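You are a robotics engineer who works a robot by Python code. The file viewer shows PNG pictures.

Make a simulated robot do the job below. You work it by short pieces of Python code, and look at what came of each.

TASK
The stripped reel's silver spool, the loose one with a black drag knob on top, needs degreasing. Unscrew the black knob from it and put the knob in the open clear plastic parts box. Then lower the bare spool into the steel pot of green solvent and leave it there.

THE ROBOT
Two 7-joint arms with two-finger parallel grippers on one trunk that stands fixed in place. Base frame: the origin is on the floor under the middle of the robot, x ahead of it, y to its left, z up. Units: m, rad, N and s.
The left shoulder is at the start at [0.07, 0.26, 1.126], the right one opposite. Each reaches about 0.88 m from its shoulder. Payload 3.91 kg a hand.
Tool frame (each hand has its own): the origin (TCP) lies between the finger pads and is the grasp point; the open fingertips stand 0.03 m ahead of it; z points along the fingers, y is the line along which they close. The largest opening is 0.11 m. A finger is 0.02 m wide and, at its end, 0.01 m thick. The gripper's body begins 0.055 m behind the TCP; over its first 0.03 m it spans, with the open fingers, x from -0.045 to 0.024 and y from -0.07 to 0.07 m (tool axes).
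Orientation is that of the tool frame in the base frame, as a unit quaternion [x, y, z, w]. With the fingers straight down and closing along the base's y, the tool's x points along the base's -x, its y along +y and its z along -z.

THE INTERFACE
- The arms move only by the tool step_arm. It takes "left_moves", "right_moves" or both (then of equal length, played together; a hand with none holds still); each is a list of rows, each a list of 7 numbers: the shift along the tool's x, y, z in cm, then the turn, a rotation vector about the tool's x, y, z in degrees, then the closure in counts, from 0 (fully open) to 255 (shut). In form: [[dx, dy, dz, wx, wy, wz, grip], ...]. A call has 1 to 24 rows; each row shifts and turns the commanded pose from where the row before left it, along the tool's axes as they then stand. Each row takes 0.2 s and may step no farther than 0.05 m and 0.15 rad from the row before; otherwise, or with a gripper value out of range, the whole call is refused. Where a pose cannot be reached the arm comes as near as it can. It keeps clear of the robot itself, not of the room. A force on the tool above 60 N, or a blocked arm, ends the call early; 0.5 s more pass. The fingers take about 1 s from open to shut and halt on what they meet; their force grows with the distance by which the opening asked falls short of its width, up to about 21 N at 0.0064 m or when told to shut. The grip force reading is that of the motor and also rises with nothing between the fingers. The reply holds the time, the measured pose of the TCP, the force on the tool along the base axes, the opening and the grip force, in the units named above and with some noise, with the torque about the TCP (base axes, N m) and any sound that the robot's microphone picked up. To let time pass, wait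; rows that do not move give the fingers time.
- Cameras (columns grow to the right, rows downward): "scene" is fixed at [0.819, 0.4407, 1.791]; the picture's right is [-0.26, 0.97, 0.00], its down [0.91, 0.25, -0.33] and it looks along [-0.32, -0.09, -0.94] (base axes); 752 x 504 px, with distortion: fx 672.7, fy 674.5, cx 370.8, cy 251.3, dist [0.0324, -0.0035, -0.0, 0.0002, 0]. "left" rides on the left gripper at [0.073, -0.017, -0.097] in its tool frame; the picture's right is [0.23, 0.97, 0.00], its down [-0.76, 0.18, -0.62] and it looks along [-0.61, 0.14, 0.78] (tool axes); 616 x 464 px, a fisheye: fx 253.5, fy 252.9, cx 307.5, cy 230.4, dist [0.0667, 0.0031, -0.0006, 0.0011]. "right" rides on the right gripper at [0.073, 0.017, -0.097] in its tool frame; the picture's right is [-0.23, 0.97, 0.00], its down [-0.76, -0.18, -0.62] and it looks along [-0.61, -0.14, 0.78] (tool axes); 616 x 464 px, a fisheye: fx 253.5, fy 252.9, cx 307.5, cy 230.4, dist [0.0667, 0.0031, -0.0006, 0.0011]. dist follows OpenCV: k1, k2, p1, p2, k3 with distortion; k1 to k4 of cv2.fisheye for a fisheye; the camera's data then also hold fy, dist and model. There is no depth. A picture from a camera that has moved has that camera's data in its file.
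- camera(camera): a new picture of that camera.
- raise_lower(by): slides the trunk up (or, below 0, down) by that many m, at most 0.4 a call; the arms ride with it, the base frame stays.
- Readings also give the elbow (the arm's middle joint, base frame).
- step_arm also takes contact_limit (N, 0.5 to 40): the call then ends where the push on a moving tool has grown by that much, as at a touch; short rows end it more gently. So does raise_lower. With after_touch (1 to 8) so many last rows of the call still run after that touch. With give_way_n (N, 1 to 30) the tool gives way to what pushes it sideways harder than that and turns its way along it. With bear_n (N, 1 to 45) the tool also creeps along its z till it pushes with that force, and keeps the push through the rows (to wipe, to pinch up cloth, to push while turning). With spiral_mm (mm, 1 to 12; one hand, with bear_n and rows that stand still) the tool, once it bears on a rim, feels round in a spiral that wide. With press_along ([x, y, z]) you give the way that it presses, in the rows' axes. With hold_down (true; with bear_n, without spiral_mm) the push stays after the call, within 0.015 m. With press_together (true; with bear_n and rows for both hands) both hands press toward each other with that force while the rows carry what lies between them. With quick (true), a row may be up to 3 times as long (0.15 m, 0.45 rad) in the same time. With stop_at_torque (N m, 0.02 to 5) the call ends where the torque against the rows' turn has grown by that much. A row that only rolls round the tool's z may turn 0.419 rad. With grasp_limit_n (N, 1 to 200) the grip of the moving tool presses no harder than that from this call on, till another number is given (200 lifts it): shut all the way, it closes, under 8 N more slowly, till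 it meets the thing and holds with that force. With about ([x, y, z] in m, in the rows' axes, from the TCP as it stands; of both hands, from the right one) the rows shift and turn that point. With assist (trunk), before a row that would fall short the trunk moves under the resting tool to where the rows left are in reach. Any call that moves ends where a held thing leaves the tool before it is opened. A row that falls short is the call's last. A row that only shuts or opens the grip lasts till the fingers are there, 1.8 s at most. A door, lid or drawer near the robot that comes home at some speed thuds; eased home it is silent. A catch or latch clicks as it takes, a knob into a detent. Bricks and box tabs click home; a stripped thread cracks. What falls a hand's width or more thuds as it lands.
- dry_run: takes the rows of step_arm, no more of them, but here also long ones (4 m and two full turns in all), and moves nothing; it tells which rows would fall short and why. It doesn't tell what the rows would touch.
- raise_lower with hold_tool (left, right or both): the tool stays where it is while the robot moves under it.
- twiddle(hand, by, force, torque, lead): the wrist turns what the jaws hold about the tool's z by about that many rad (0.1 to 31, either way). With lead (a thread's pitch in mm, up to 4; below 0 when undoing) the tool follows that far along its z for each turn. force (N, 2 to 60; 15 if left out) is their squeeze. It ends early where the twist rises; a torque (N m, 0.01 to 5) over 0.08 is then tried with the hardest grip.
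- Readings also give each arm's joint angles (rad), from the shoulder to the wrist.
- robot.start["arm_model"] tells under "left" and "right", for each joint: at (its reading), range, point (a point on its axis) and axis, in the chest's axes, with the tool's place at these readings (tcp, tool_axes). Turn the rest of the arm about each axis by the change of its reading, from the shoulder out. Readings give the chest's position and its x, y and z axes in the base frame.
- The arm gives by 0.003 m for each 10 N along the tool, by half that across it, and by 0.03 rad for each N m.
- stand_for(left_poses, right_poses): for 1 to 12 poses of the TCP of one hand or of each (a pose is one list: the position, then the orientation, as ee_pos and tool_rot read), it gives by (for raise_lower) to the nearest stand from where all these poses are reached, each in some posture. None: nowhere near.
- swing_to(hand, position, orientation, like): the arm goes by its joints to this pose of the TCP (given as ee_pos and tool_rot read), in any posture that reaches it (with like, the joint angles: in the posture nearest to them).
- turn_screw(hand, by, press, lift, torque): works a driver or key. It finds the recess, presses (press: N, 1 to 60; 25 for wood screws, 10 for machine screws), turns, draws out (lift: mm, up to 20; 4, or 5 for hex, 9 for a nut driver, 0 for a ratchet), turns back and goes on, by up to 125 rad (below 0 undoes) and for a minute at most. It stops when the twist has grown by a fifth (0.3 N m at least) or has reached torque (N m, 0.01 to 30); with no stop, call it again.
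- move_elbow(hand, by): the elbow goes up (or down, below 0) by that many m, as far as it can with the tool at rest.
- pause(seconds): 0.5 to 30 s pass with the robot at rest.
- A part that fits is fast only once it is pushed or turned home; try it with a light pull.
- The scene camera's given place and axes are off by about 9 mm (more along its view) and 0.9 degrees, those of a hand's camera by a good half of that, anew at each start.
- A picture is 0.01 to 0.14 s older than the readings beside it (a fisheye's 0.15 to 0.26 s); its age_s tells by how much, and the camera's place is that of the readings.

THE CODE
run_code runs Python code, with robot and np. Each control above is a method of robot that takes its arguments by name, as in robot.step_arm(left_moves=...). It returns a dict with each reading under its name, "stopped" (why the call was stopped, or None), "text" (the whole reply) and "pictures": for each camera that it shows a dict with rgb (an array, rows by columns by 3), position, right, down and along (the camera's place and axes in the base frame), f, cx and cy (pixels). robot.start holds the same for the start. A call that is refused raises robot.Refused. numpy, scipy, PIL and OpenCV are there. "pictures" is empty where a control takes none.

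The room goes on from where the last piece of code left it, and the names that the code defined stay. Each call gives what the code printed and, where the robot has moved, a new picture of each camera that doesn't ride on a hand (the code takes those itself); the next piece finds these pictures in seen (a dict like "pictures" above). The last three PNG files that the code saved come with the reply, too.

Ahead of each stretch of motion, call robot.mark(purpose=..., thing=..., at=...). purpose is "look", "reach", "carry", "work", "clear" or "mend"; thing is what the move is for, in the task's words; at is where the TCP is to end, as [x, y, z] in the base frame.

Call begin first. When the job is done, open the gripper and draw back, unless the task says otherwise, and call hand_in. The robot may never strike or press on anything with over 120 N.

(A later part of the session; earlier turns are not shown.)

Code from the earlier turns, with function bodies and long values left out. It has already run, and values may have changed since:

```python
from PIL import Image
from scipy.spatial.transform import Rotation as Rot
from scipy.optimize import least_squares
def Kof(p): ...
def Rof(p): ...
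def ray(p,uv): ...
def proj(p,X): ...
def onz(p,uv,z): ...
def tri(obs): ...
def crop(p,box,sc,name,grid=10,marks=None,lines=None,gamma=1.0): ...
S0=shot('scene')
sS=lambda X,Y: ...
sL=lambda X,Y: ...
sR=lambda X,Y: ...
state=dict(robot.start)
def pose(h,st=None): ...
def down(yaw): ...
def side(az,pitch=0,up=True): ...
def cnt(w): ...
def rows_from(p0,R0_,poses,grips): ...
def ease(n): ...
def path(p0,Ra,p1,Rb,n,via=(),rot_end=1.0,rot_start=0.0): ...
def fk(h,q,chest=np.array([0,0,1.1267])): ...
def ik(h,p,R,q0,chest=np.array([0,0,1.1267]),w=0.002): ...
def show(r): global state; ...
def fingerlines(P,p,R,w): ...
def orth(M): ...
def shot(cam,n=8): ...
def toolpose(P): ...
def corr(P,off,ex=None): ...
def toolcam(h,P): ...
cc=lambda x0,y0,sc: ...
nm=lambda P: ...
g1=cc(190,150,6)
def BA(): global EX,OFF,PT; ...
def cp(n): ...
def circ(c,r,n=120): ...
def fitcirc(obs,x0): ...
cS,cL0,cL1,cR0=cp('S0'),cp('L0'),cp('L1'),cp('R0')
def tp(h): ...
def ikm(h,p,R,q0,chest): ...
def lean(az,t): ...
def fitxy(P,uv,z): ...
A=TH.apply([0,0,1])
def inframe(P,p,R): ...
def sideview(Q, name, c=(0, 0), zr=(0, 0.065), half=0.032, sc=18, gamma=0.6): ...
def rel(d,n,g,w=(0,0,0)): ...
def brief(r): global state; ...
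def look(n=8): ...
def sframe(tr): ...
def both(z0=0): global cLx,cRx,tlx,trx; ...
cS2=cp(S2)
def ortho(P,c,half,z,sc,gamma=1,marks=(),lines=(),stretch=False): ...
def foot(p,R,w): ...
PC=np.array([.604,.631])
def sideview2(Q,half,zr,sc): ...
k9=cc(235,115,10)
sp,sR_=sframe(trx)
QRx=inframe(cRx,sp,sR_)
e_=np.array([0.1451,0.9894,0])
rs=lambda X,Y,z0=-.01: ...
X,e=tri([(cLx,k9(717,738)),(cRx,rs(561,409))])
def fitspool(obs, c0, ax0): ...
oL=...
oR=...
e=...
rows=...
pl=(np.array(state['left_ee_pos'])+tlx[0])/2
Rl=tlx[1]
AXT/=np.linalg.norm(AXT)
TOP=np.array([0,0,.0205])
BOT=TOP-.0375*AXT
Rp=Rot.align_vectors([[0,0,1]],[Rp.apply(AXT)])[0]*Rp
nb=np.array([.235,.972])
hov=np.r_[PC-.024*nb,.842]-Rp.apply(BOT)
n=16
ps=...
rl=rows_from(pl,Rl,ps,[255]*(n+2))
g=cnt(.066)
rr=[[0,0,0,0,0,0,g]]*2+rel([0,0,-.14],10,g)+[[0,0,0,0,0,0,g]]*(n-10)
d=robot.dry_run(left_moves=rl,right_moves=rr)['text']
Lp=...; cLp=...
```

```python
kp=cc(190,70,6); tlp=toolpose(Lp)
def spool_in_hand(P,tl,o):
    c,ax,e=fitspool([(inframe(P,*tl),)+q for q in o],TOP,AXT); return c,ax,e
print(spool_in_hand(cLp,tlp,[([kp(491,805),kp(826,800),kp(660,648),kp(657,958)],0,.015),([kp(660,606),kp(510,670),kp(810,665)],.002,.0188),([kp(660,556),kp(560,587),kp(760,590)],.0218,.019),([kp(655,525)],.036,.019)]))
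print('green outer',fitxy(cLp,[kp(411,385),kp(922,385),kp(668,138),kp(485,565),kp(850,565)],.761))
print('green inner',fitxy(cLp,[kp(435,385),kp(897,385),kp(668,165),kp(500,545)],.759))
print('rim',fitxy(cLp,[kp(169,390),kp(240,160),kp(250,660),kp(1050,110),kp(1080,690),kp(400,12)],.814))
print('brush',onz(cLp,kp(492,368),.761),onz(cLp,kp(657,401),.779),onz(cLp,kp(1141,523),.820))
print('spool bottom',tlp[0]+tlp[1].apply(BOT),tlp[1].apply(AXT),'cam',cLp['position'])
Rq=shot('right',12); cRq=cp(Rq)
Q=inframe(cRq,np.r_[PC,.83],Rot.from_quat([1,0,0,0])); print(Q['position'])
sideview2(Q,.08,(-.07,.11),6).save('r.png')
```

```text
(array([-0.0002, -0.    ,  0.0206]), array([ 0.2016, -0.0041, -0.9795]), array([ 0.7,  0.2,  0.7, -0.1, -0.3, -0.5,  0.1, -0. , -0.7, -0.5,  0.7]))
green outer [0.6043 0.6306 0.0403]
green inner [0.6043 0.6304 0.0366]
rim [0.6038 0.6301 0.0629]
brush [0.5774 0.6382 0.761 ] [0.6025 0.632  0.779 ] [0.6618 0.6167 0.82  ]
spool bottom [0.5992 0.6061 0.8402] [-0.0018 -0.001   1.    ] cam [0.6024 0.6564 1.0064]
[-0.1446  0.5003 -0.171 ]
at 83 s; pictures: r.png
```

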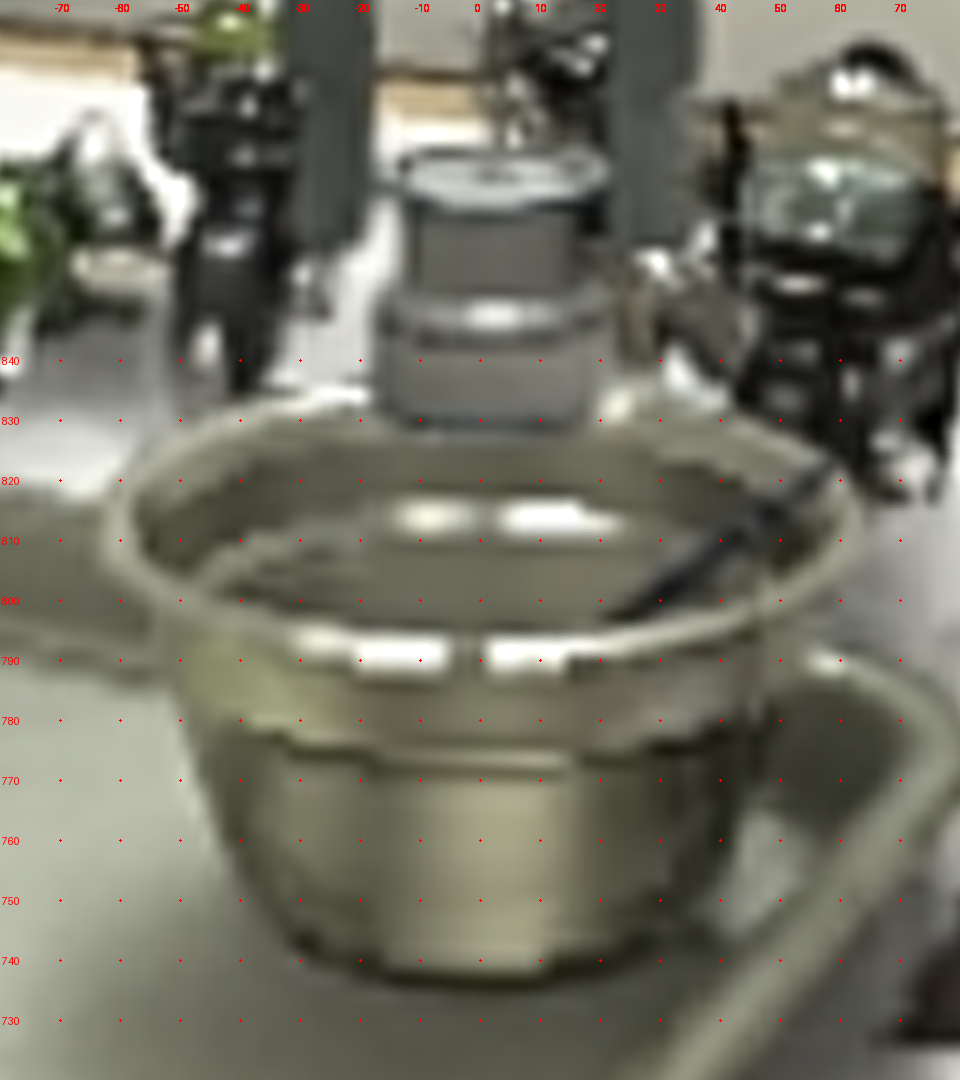

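```python
brief(robot.raise_lower(by=-0.045))
def potlook(n=12):
    global Lp,cLp,tlp
    Lp=shot('left',n); cLp=cp(Lp); tlp=toolpose(Lp)
    crop(cLp,(190,70,420,270),6,'l.png',grid=20,gamma=.7)
    print('spool bottom',tlp[0]+tlp[1].apply(BOT),'by reading',np.array(state['left_ee_pos'])+tlp[1].apply(BOT))
cLp0,tlp0=cLp,tlp
potlook()
```

```text
time: 84.0
left_ee_pos: [0.5979, 0.6035, 0.8542]
left_tool_rot: [0.806, 0.583, 0.08, -0.062]
left_force: [-0.7, -0.3, -0.9]
left_wrist_torque: [0.0, 0.01, -0.02]
left_opening: 0.0364
left_grasp_force: 20.1
left_joint angles: [-1.026, 2.478, 0.436, 1.007, -1.107, 0.555, -0.038]
right_ee_pos: [0.4991, 0.2216, 0.8784]
right_tool_rot: [0.529, 0.47, 0.632, -0.316]
right_force: [-0.2, -0.5, -0.1]
right_wrist_torque: [-0.01, -0.03, -0.01]
right_opening: 0.0666
right_grasp_force: 0.0
right_joint angles: [1.166, 0.096, -1.564, 1.751, 0.152, -0.433, -2.278]
spool bottom [0.5992 0.6073 0.7956] by reading [0.5992 0.6074 0.7966]
at 84 s; pictures: scene, l.png
```

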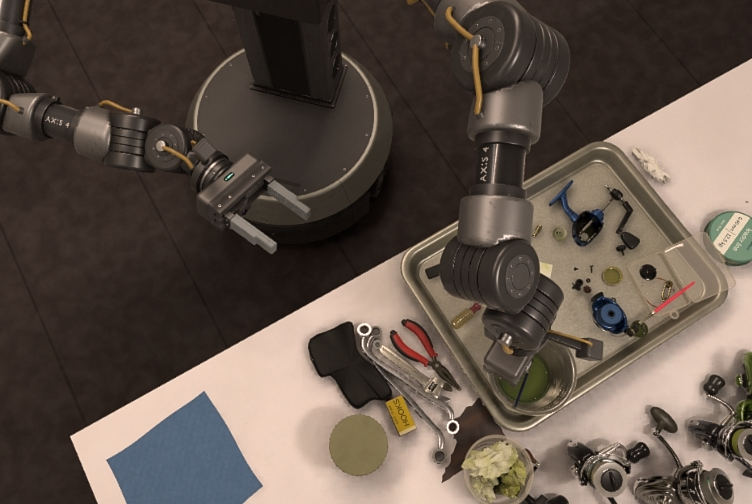

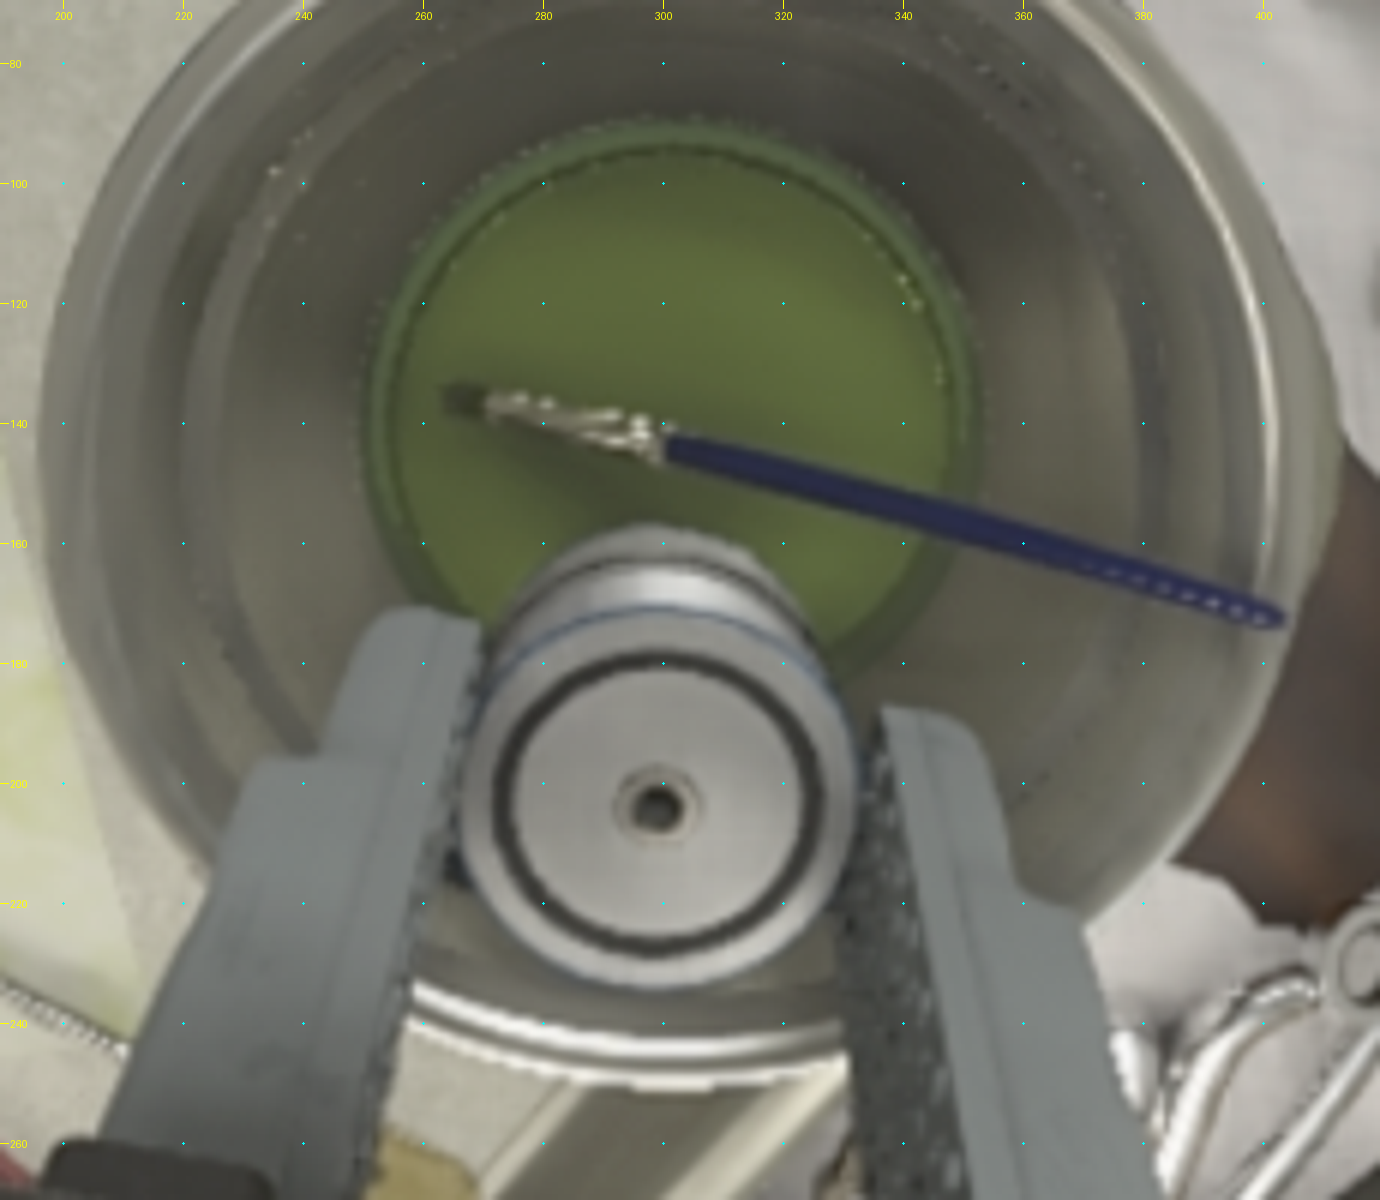

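```python
o0=[kp(411,385),kp(922,385),kp(668,138),kp(485,565),kp(850,565)]; i0=[kp(435,385),kp(897,385),kp(668,165),kp(500,545)]
o1=[kp(362,425),kp(985,425),kp(680,117),kp(420,600),kp(900,632)]; i1=[kp(393,425),kp(953,420),kp(680,148),kp(450,590)]
print(fitxy(cLp,o1,.761),fitxy(cLp,i1,.759),fitxy(cLp,i1,.754))
print(fitcirc([(cLp,o1),(cLp0,o0),(cL1,[g1(320,420),g1(738,440),g1(550,600)])],[.6,.63,.76,.04]))
print(fitcirc([(cLp,i1),(cLp0,i0),(cL1,[g1(718,450),g1(590,580),g1(665,537),g1(440,555)])],[.6,.63,.76,.04]))
def brushrel(P,tl,uvs,zs=(.761,.779,.820)):
    b=np.array([onz(P,uv,z) for uv,z in zip(uvs,zs)]); sb=tl[0]+tl[1].apply(BOT)
    t=b[-1,:2]-b[0,:2]; t/=np.linalg.norm(t); n_=np.array([-t[1],t[0]])
    print(b,'D',(b[:,:2]-sb[:2])@n_,'s',(b[:,:2]-sb[:2])@t,n_); return n_,t
nb,tb=brushrel(cLp,tlp,[kp(463,400),kp(667,447),kp(1284,620)])
pc=fitxy(cLp,o1,.761)[:2]; sb=tlp[0]+tlp[1].apply(BOT); print('centre rel',(pc-sb[:2])@nb,(pc-sb[:2])@tb)
```

```text
[0.6045 0.6313 0.0406] [0.6045 0.6313 0.0368] [0.6045 0.6306 0.0377]
(array([0.6045, 0.6308, 0.76  , 0.0406]), array([ 0.3,  0.5,  0.6, -0.1,  0.1,  0.1, -0.2, -0.5,  0. ,  0.1, -0.5, -0.7, -0.1]))
(array([0.6044, 0.6307, 0.7579, 0.0369]), array([ 0.2,  0.3,  0.7, -0.2,  0.2, -0.1, -0.7, -0.1, -0.4,  1. , -0.8, -0.5]))
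[[0.5778 0.6389 0.761 ]
 [0.6032 0.6323 0.779 ]
 [0.6629 0.6167 0.82  ]] D [0.0252 0.0252 0.0252] s [-0.0287 -0.0025  0.0592] [0.2528 0.9675]
centre rel 0.02458854271244673 -0.00093642829335352
at 84 s; pictures: none, as the robot has not moved
```

```python
def potrows(wps,g=255):
    out=[];last=np.zeros(3)
    for dn,dz in wps:
        w=np.r_[nb*dn,dz]/1000; out.append([float(v) for v in tlp[1].inv().apply(w-last)*100]+[0,0,0,g]); last=w
    return out
rows=potrows([(.3,-3),(.8,-8),(1.3,-13),(1.8,-18),(2.3,-23),(2.7,-28),(3.0,-32),(3.3,-35)])+[[0,0,0,0,0,0,255]]*2
print(robot.dry_run(left_moves=rows+potrows([(4,-8)]))['text'])
brief(robot.step_arm(left_moves=rows,contact_limit=2))
potlook()
```

```text
every row is in reach
time: 86.3
left_ee_pos: [0.5985, 0.6058, 0.8187]
left_tool_rot: [0.806, 0.583, 0.08, -0.062]
left_force: [1.4, 0.5, 0.8]
left_mean force: [-0.03, 0.78, -0.05]
left_wrist_torque: [-0.01, -0.03, -0.02]
left_opening: 0.0364
left_grasp_force: 20.8
left_joint angles: [-1.089, 2.457, 0.454, 1.021, -1.049, 0.511, -0.003]
right_ee_pos: [0.4999, 0.2207, 0.8779]
right_tool_rot: [0.529, 0.47, 0.631, -0.316]
right_force: [0.0, 0.9, 0.6]
right_mean force: [-0.01, 0.04, 0.01]
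right_wrist_torque: [-0.01, 0.02, -0.02]
right_opening: 0.0666
right_grasp_force: 0.1
right_joint angles: [1.166, 0.096, -1.564, 1.751, 0.152, -0.433, -2.278]
left joints allow a turn about the tool's z of: [3.142, -3.142]
spool bottom [0.6004 0.6086 0.7596] by reading [0.5998 0.6098 0.7611]
at 86 s; pictures: scene, l.png
```

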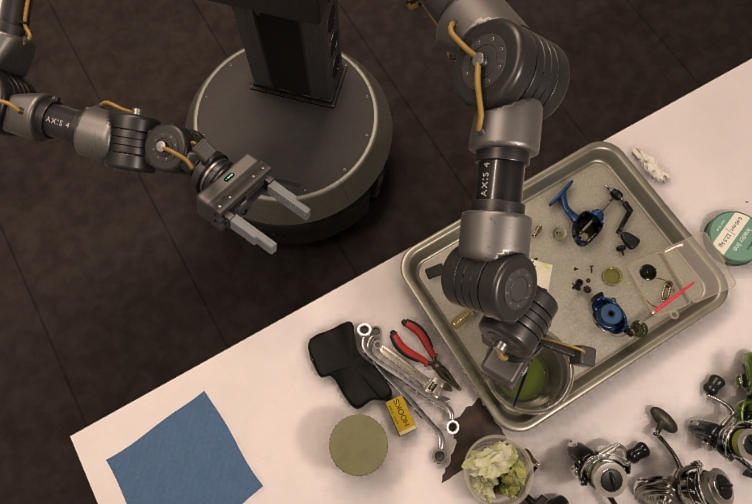

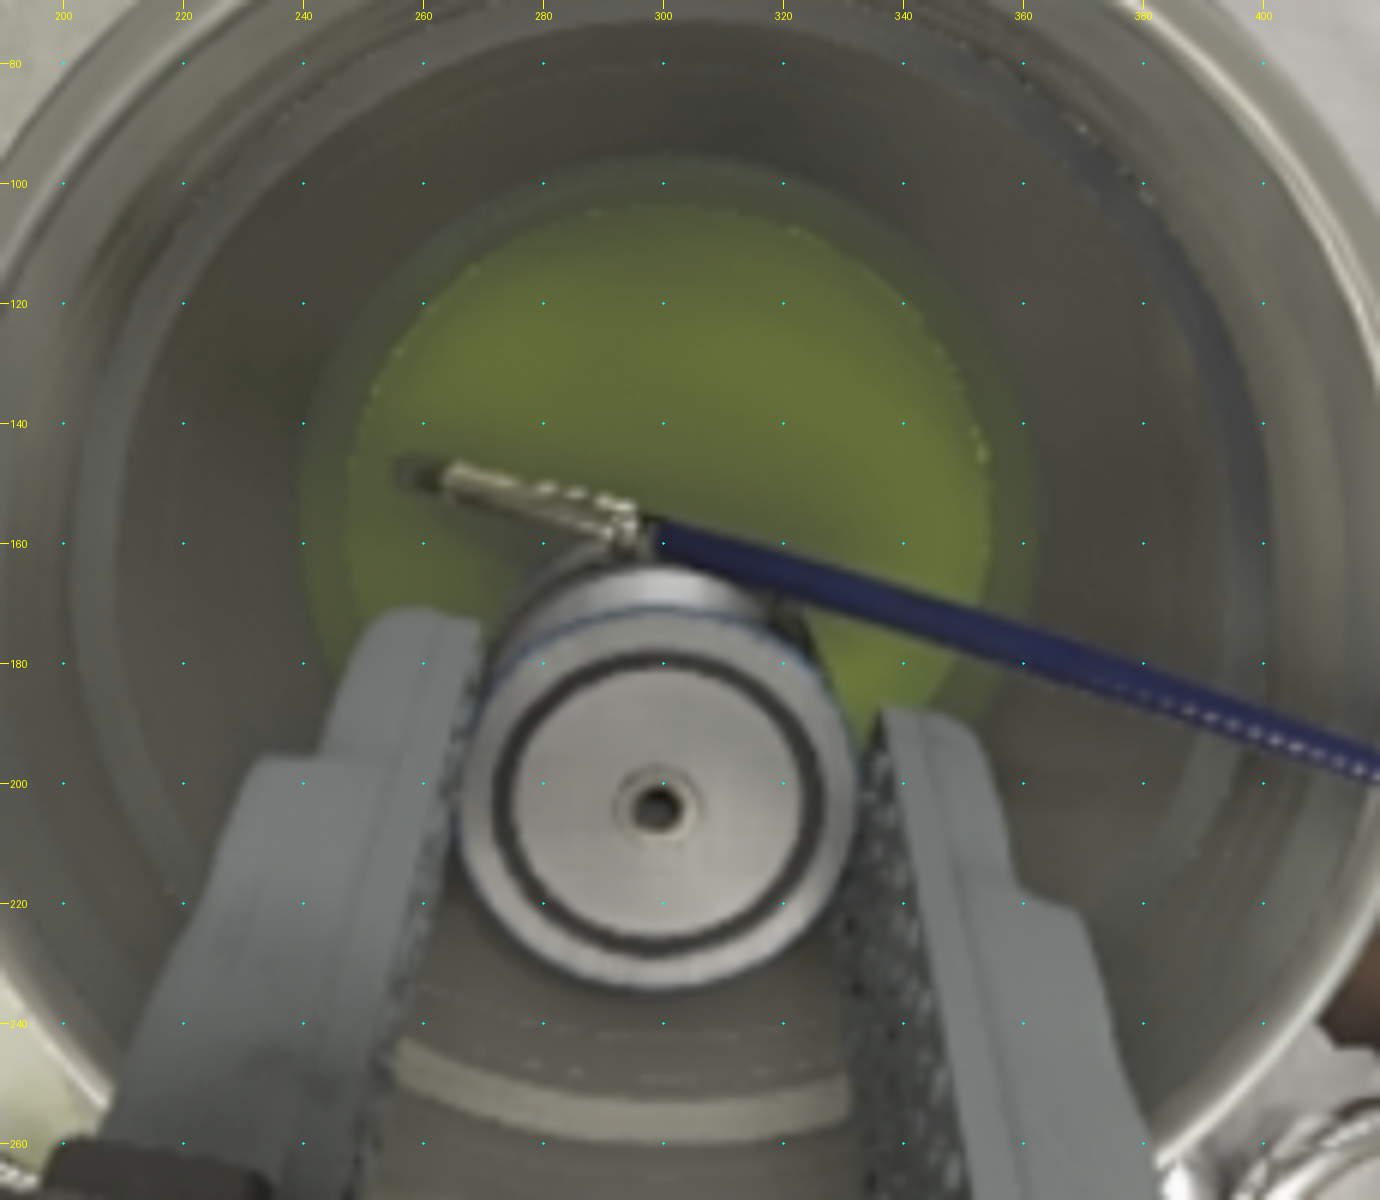

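```python
S3=shot('scene',12); cS3=cp(S3)
Image.fromarray(np.hstack([ortho(c_,PC+[.01,0],.075,.815,5,gamma=.7,lines=[circ([*PC,0],.0633)]) for c_ in(cS2,cS3)])).save('a.png')
crop(cLp,(160,30,460,300),4,'l.png',grid=20,gamma=.6)
i2=[kp(347,500),kp(993,530),kp(680,203),kp(925,712),kp(397,352),kp(945,352)]
pc=fitxy(cLp,i2,.758); sb=tlp[0]+tlp[1].apply(BOT); print(pc,'centre rel',(pc[:2]-sb[:2])@nb,(pc[:2]-sb[:2])@tb)
brushrel(cLp,tlp,[kp(420,472),kp(655,537)],(.761,.779))
Rq=shot('right',12); cRq=cp(Rq)
Q=inframe(cRq,np.r_[PC,.83],Rot.from_quat([1,0,0,0]))
sideview2(Q,.08,(-.03,.11),6).save('r.png')
```

```text
[0.6039 0.6259 0.036 ] centre rel 0.01760936139274835 -0.0009895789452369292
[[0.5777 0.6365 0.761 ]
 [0.6022 0.63   0.779 ]] D [0.0212 0.0212] s [-0.0291 -0.0037] [0.2583 0.9661]
at 86 s; pictures: a.png, l.png, r.png
```

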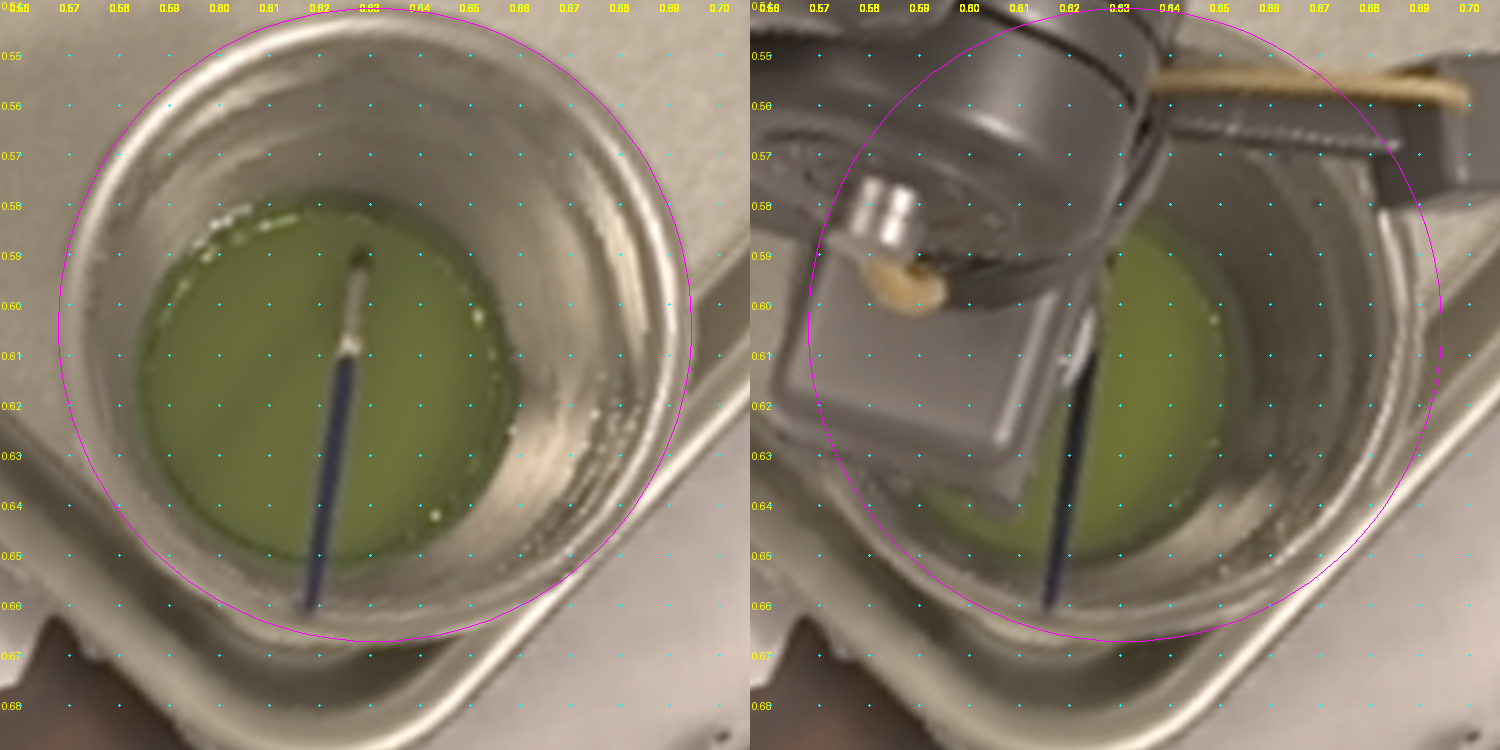

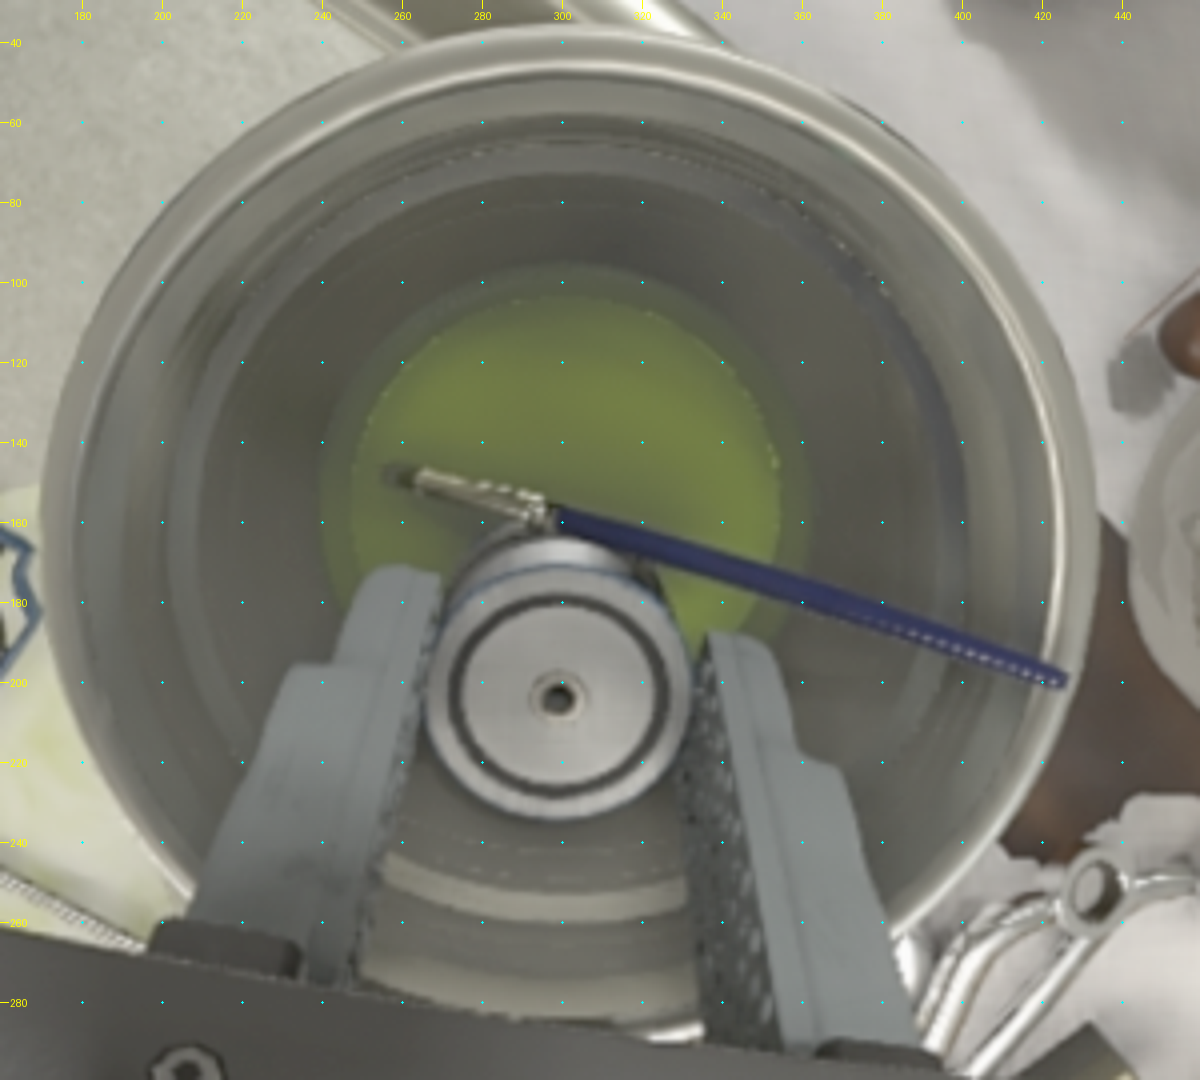

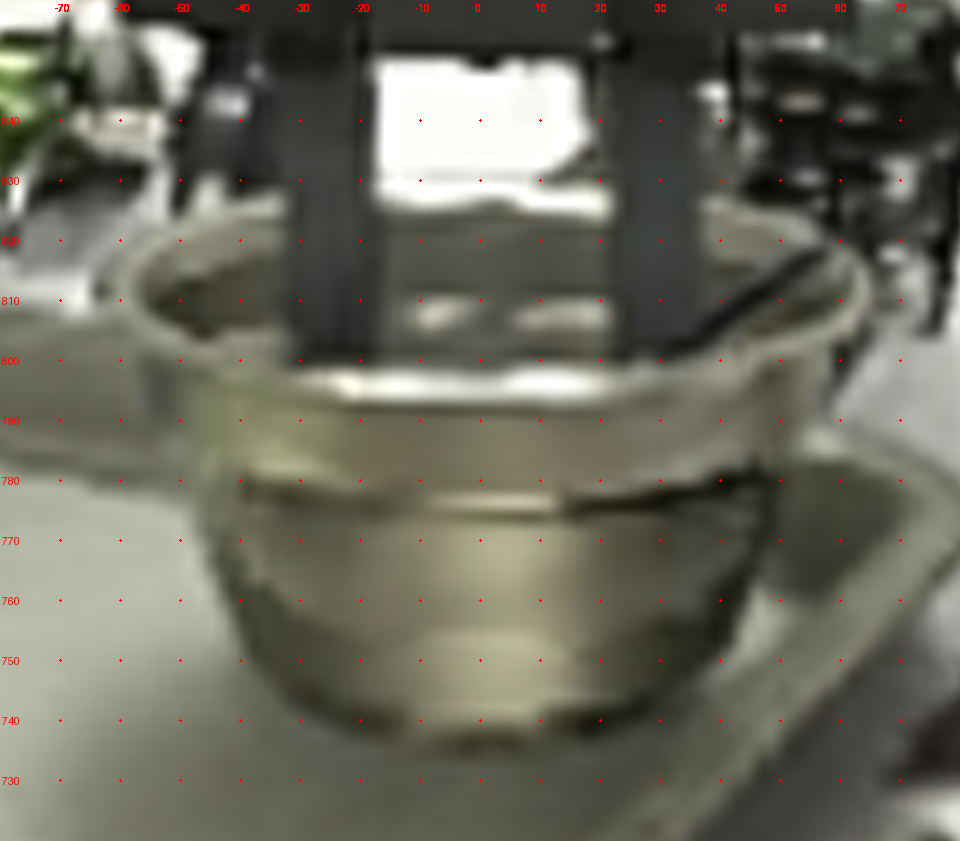

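```python
rows=potrows([(1.5,-1.5),(2.8,-3.2),(3.8,-4.8),(4.3,-6),(4.5,-7),(4.5,-7.8)])+[[0,0,0,0,0,0,255]]*3
brief(robot.step_arm(left_moves=rows,contact_limit=2.5))
potlook()
```

```text
time: 87.6
left_ee_pos: [0.5988, 0.6108, 0.8145]
left_tool_rot: [0.806, 0.583, 0.08, -0.062]
left_force: [0.0, -0.1, 0.5]
left_wrist_torque: [0.01, 0.03, -0.01]
left_opening: 0.0364
left_grasp_force: 20.6
left_joint angles: [-1.103, 2.459, 0.449, 1.0, -1.04, 0.522, -0.01]
right_ee_pos: [0.4999, 0.2207, 0.8779]
right_tool_rot: [0.529, 0.47, 0.631, -0.316]
right_force: [-0.4, -0.3, -0.3]
right_wrist_torque: [-0.03, -0.01, -0.01]
right_opening: 0.0666
right_grasp_force: 0.1
right_joint angles: [1.166, 0.096, -1.564, 1.751, 0.152, -0.433, -2.278]
left joints allow a turn about the tool's z of: [3.142, -3.142]
stopped in row 4 (left hand): the force on the tool changed by as much as was asked; the commanded pose now lies on the row's line, as far along as the tool got
spool bottom [0.6013 0.6144 0.7564] by reading [0.6    0.6147 0.7569]
at 88 s; pictures: scene, l.png
```

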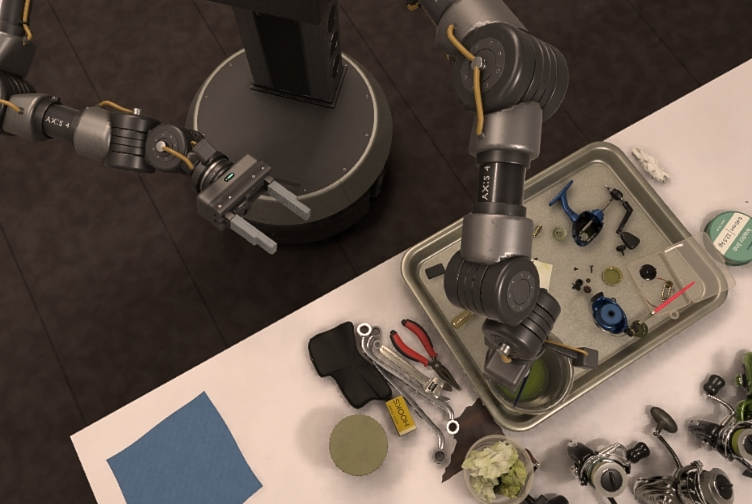

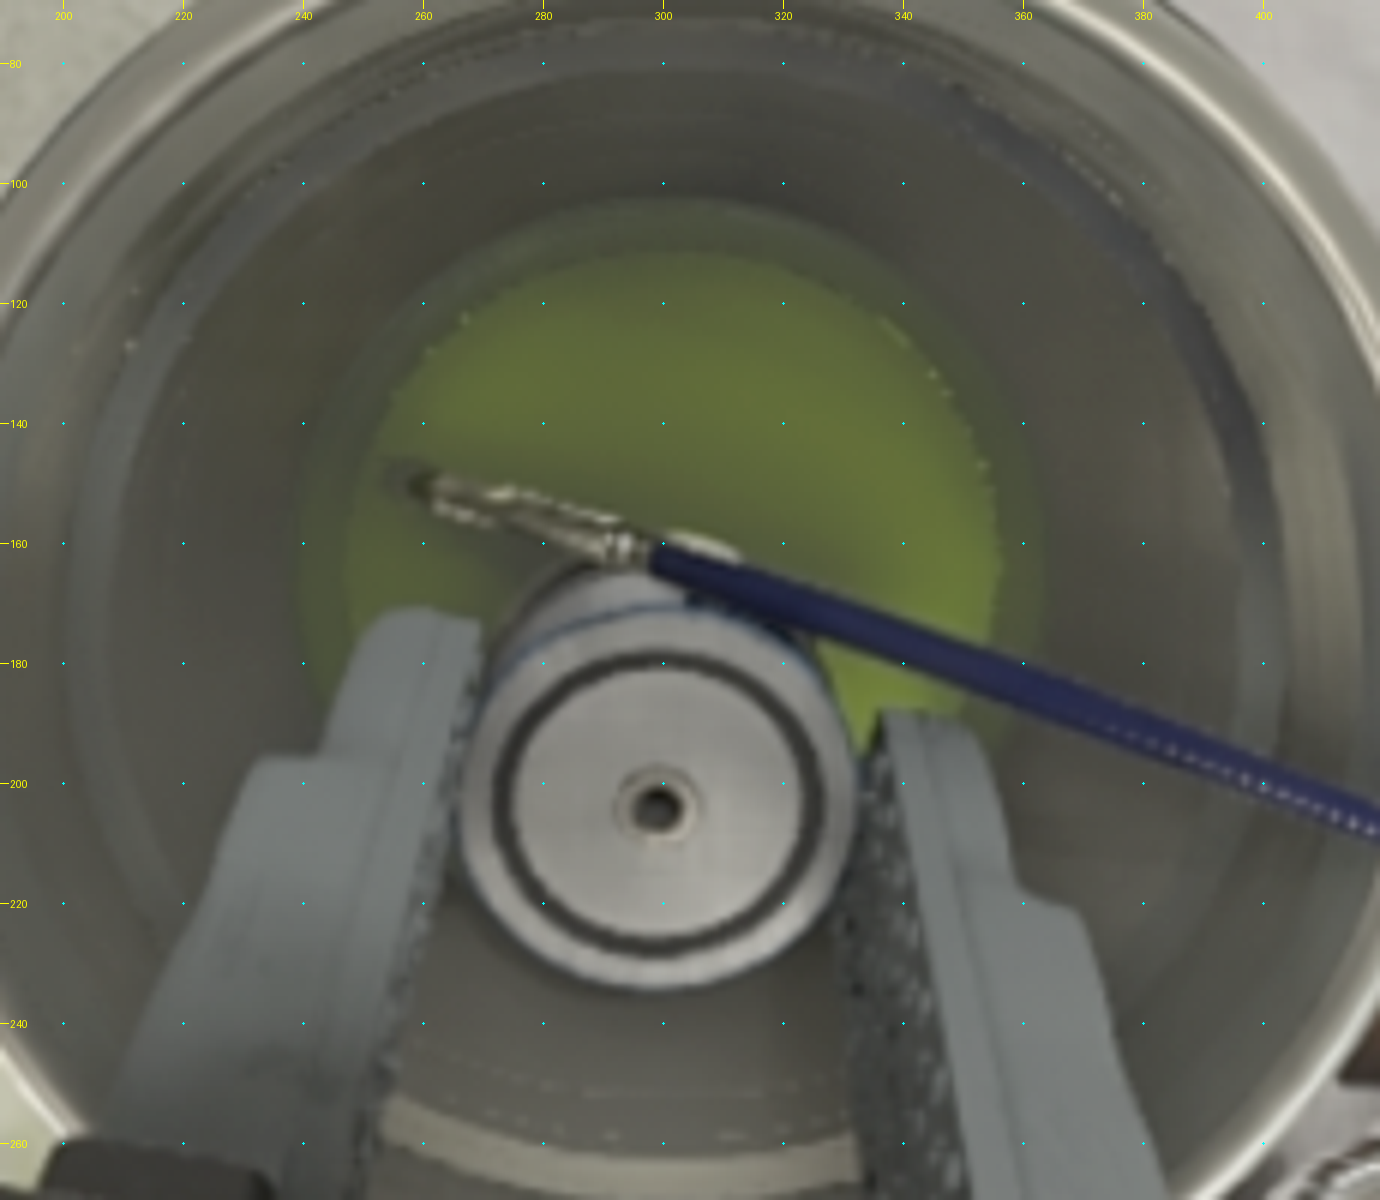

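```python
robot.mark(purpose='clear',thing='bare silver spool',at=[.55,.56,.97])
g=cnt(.043)
brief(robot.step_arm(left_moves=[[0,0,0,0,0,0,g]]*2))
potlook()
```

```text
time: 88.6
left_ee_pos: [0.5989, 0.611, 0.8142]
left_tool_rot: [0.806, 0.583, 0.08, -0.062]
left_force: [0.0, 1.0, -0.1]
left_mean force: [0.1, 0.0, -0.21]
left_wrist_torque: [-0.03, 0.0, -0.02]
left_opening: 0.0423
left_grasp_force: 0.1
left_joint angles: [-1.103, 2.459, 0.447, 0.997, -1.038, 0.524, -0.012]
right_ee_pos: [0.4999, 0.2207, 0.8779]
right_tool_rot: [0.529, 0.47, 0.631, -0.316]
right_force: [-0.4, 0.7, -0.5]
right_mean force: [0.02, -0.07, 0.16]
right_wrist_torque: [-0.02, -0.01, 0.04]
right_opening: 0.0666
right_grasp_force: 0.1
right_joint angles: [1.166, 0.096, -1.564, 1.751, 0.152, -0.433, -2.278]
left joints allow a turn about the tool's z of: [3.142, -3.142]
spool bottom [0.6014 0.6146 0.7561] by reading [0.6001 0.6149 0.7566]
at 89 s; pictures: scene, l.png
```

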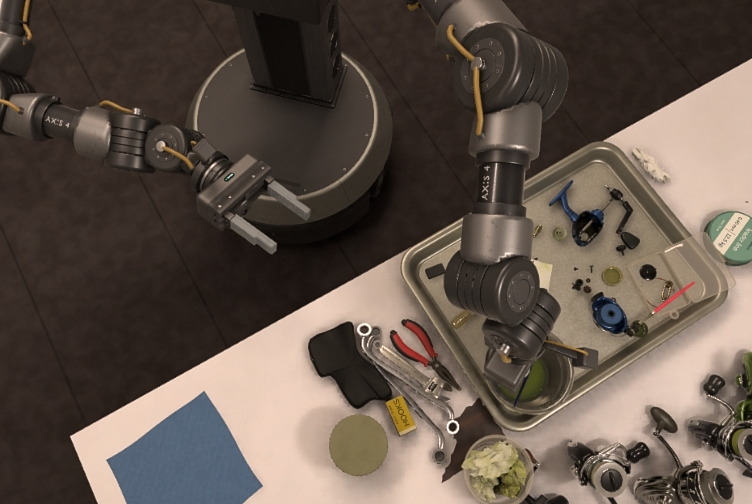

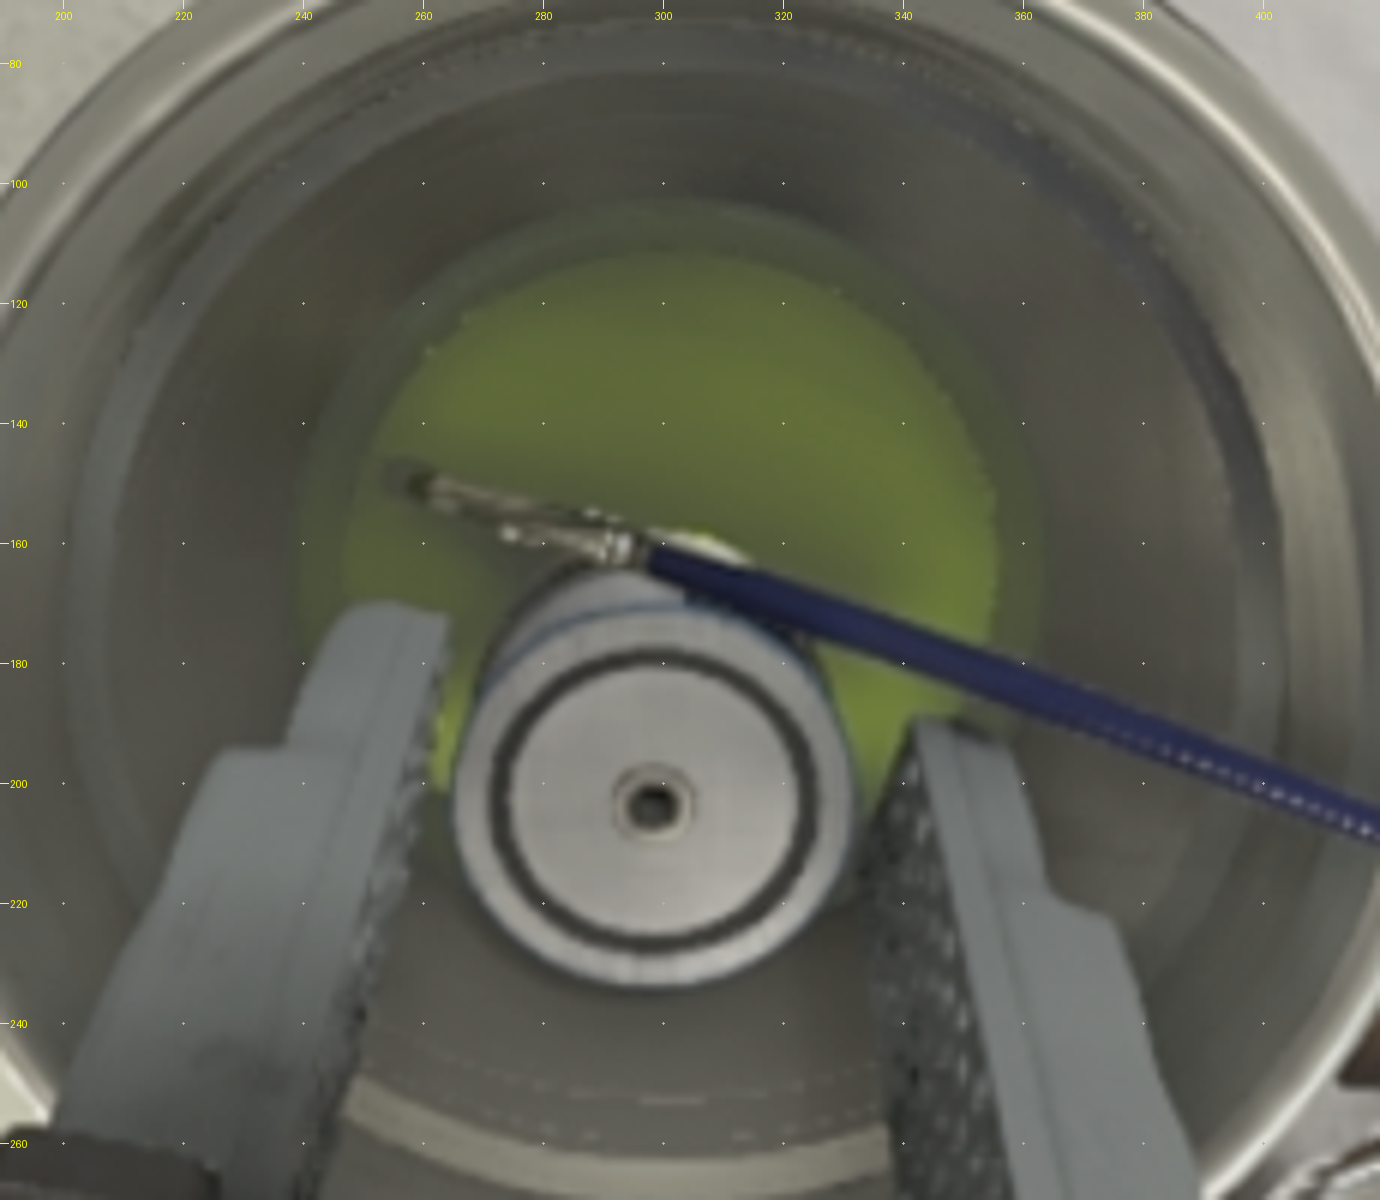

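```python
pl=np.array(state['left_ee_pos']); Rl=tlp[1]; zt=Rl.apply([0,0,1])
E=np.array([.50,.52,.975])
robot.mark(purpose='clear',thing='bare silver spool',at=[float(v) for v in E])
ps=[(pl-zt*d_,Rl) for d_ in(.004,.012,.024,.04,.058)]
ps+=path(ps[-1][0],Rl,E,Rl,7,via=[pl-zt*.14])
gs=[cnt(.043)]*6+list(np.linspace(cnt(.043),0,7)[1:])
rl=rows_from(pl,Rl,ps,gs); d=robot.dry_run(left_moves=rl)['text']; print(d)
if d=='every row is in reach':
    brief(robot.step_arm(left_moves=rl))
    S4=shot('scene',12); Le=shot('left',12)
    crop(S4,(400,130,752,440),4,'a.png',grid=20)
    crop(Le,(100,0,500,300),3,'l.png',grid=0)
    df=np.abs(S4['rgb'].astype(float)*S0['rgb'][250:,450:].mean((0,1))/S4['rgb'][250:,450:].mean((0,1))-S0['rgb']).max(2)
    Image.fromarray(np.clip(df*3,0,255).astype(np.uint8)).resize((1504,1008)).save('r.png')
```

```text
every row is in reach
time: 91.5
left_ee_pos: [0.5001, 0.5185, 0.9787]
left_tool_rot: [0.806, 0.584, 0.081, -0.063]
left_force: [0.5, 0.1, -0.7]
left_wrist_torque: [-0.02, 0.01, -0.01]
left_opening: 0.1102
left_grasp_force: 0.0
left_joint angles: [-0.518, 2.445, 0.414, 1.607, -1.295, 0.52, 0.223]
right_ee_pos: [0.5, 0.2205, 0.8778]
right_tool_rot: [0.529, 0.47, 0.631, -0.316]
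right_force: [0.7, 0.5, 0.3]
right_wrist_torque: [0.0, 0.01, -0.02]
right_opening: 0.0666
right_grasp_force: 0.0
right_joint angles: [1.166, 0.096, -1.564, 1.751, 0.152, -0.433, -2.278]
left joints allow a turn about the tool's z of: [3.316, -2.793]
at 92 s; pictures: scene, a.png, l.png, r.png
```

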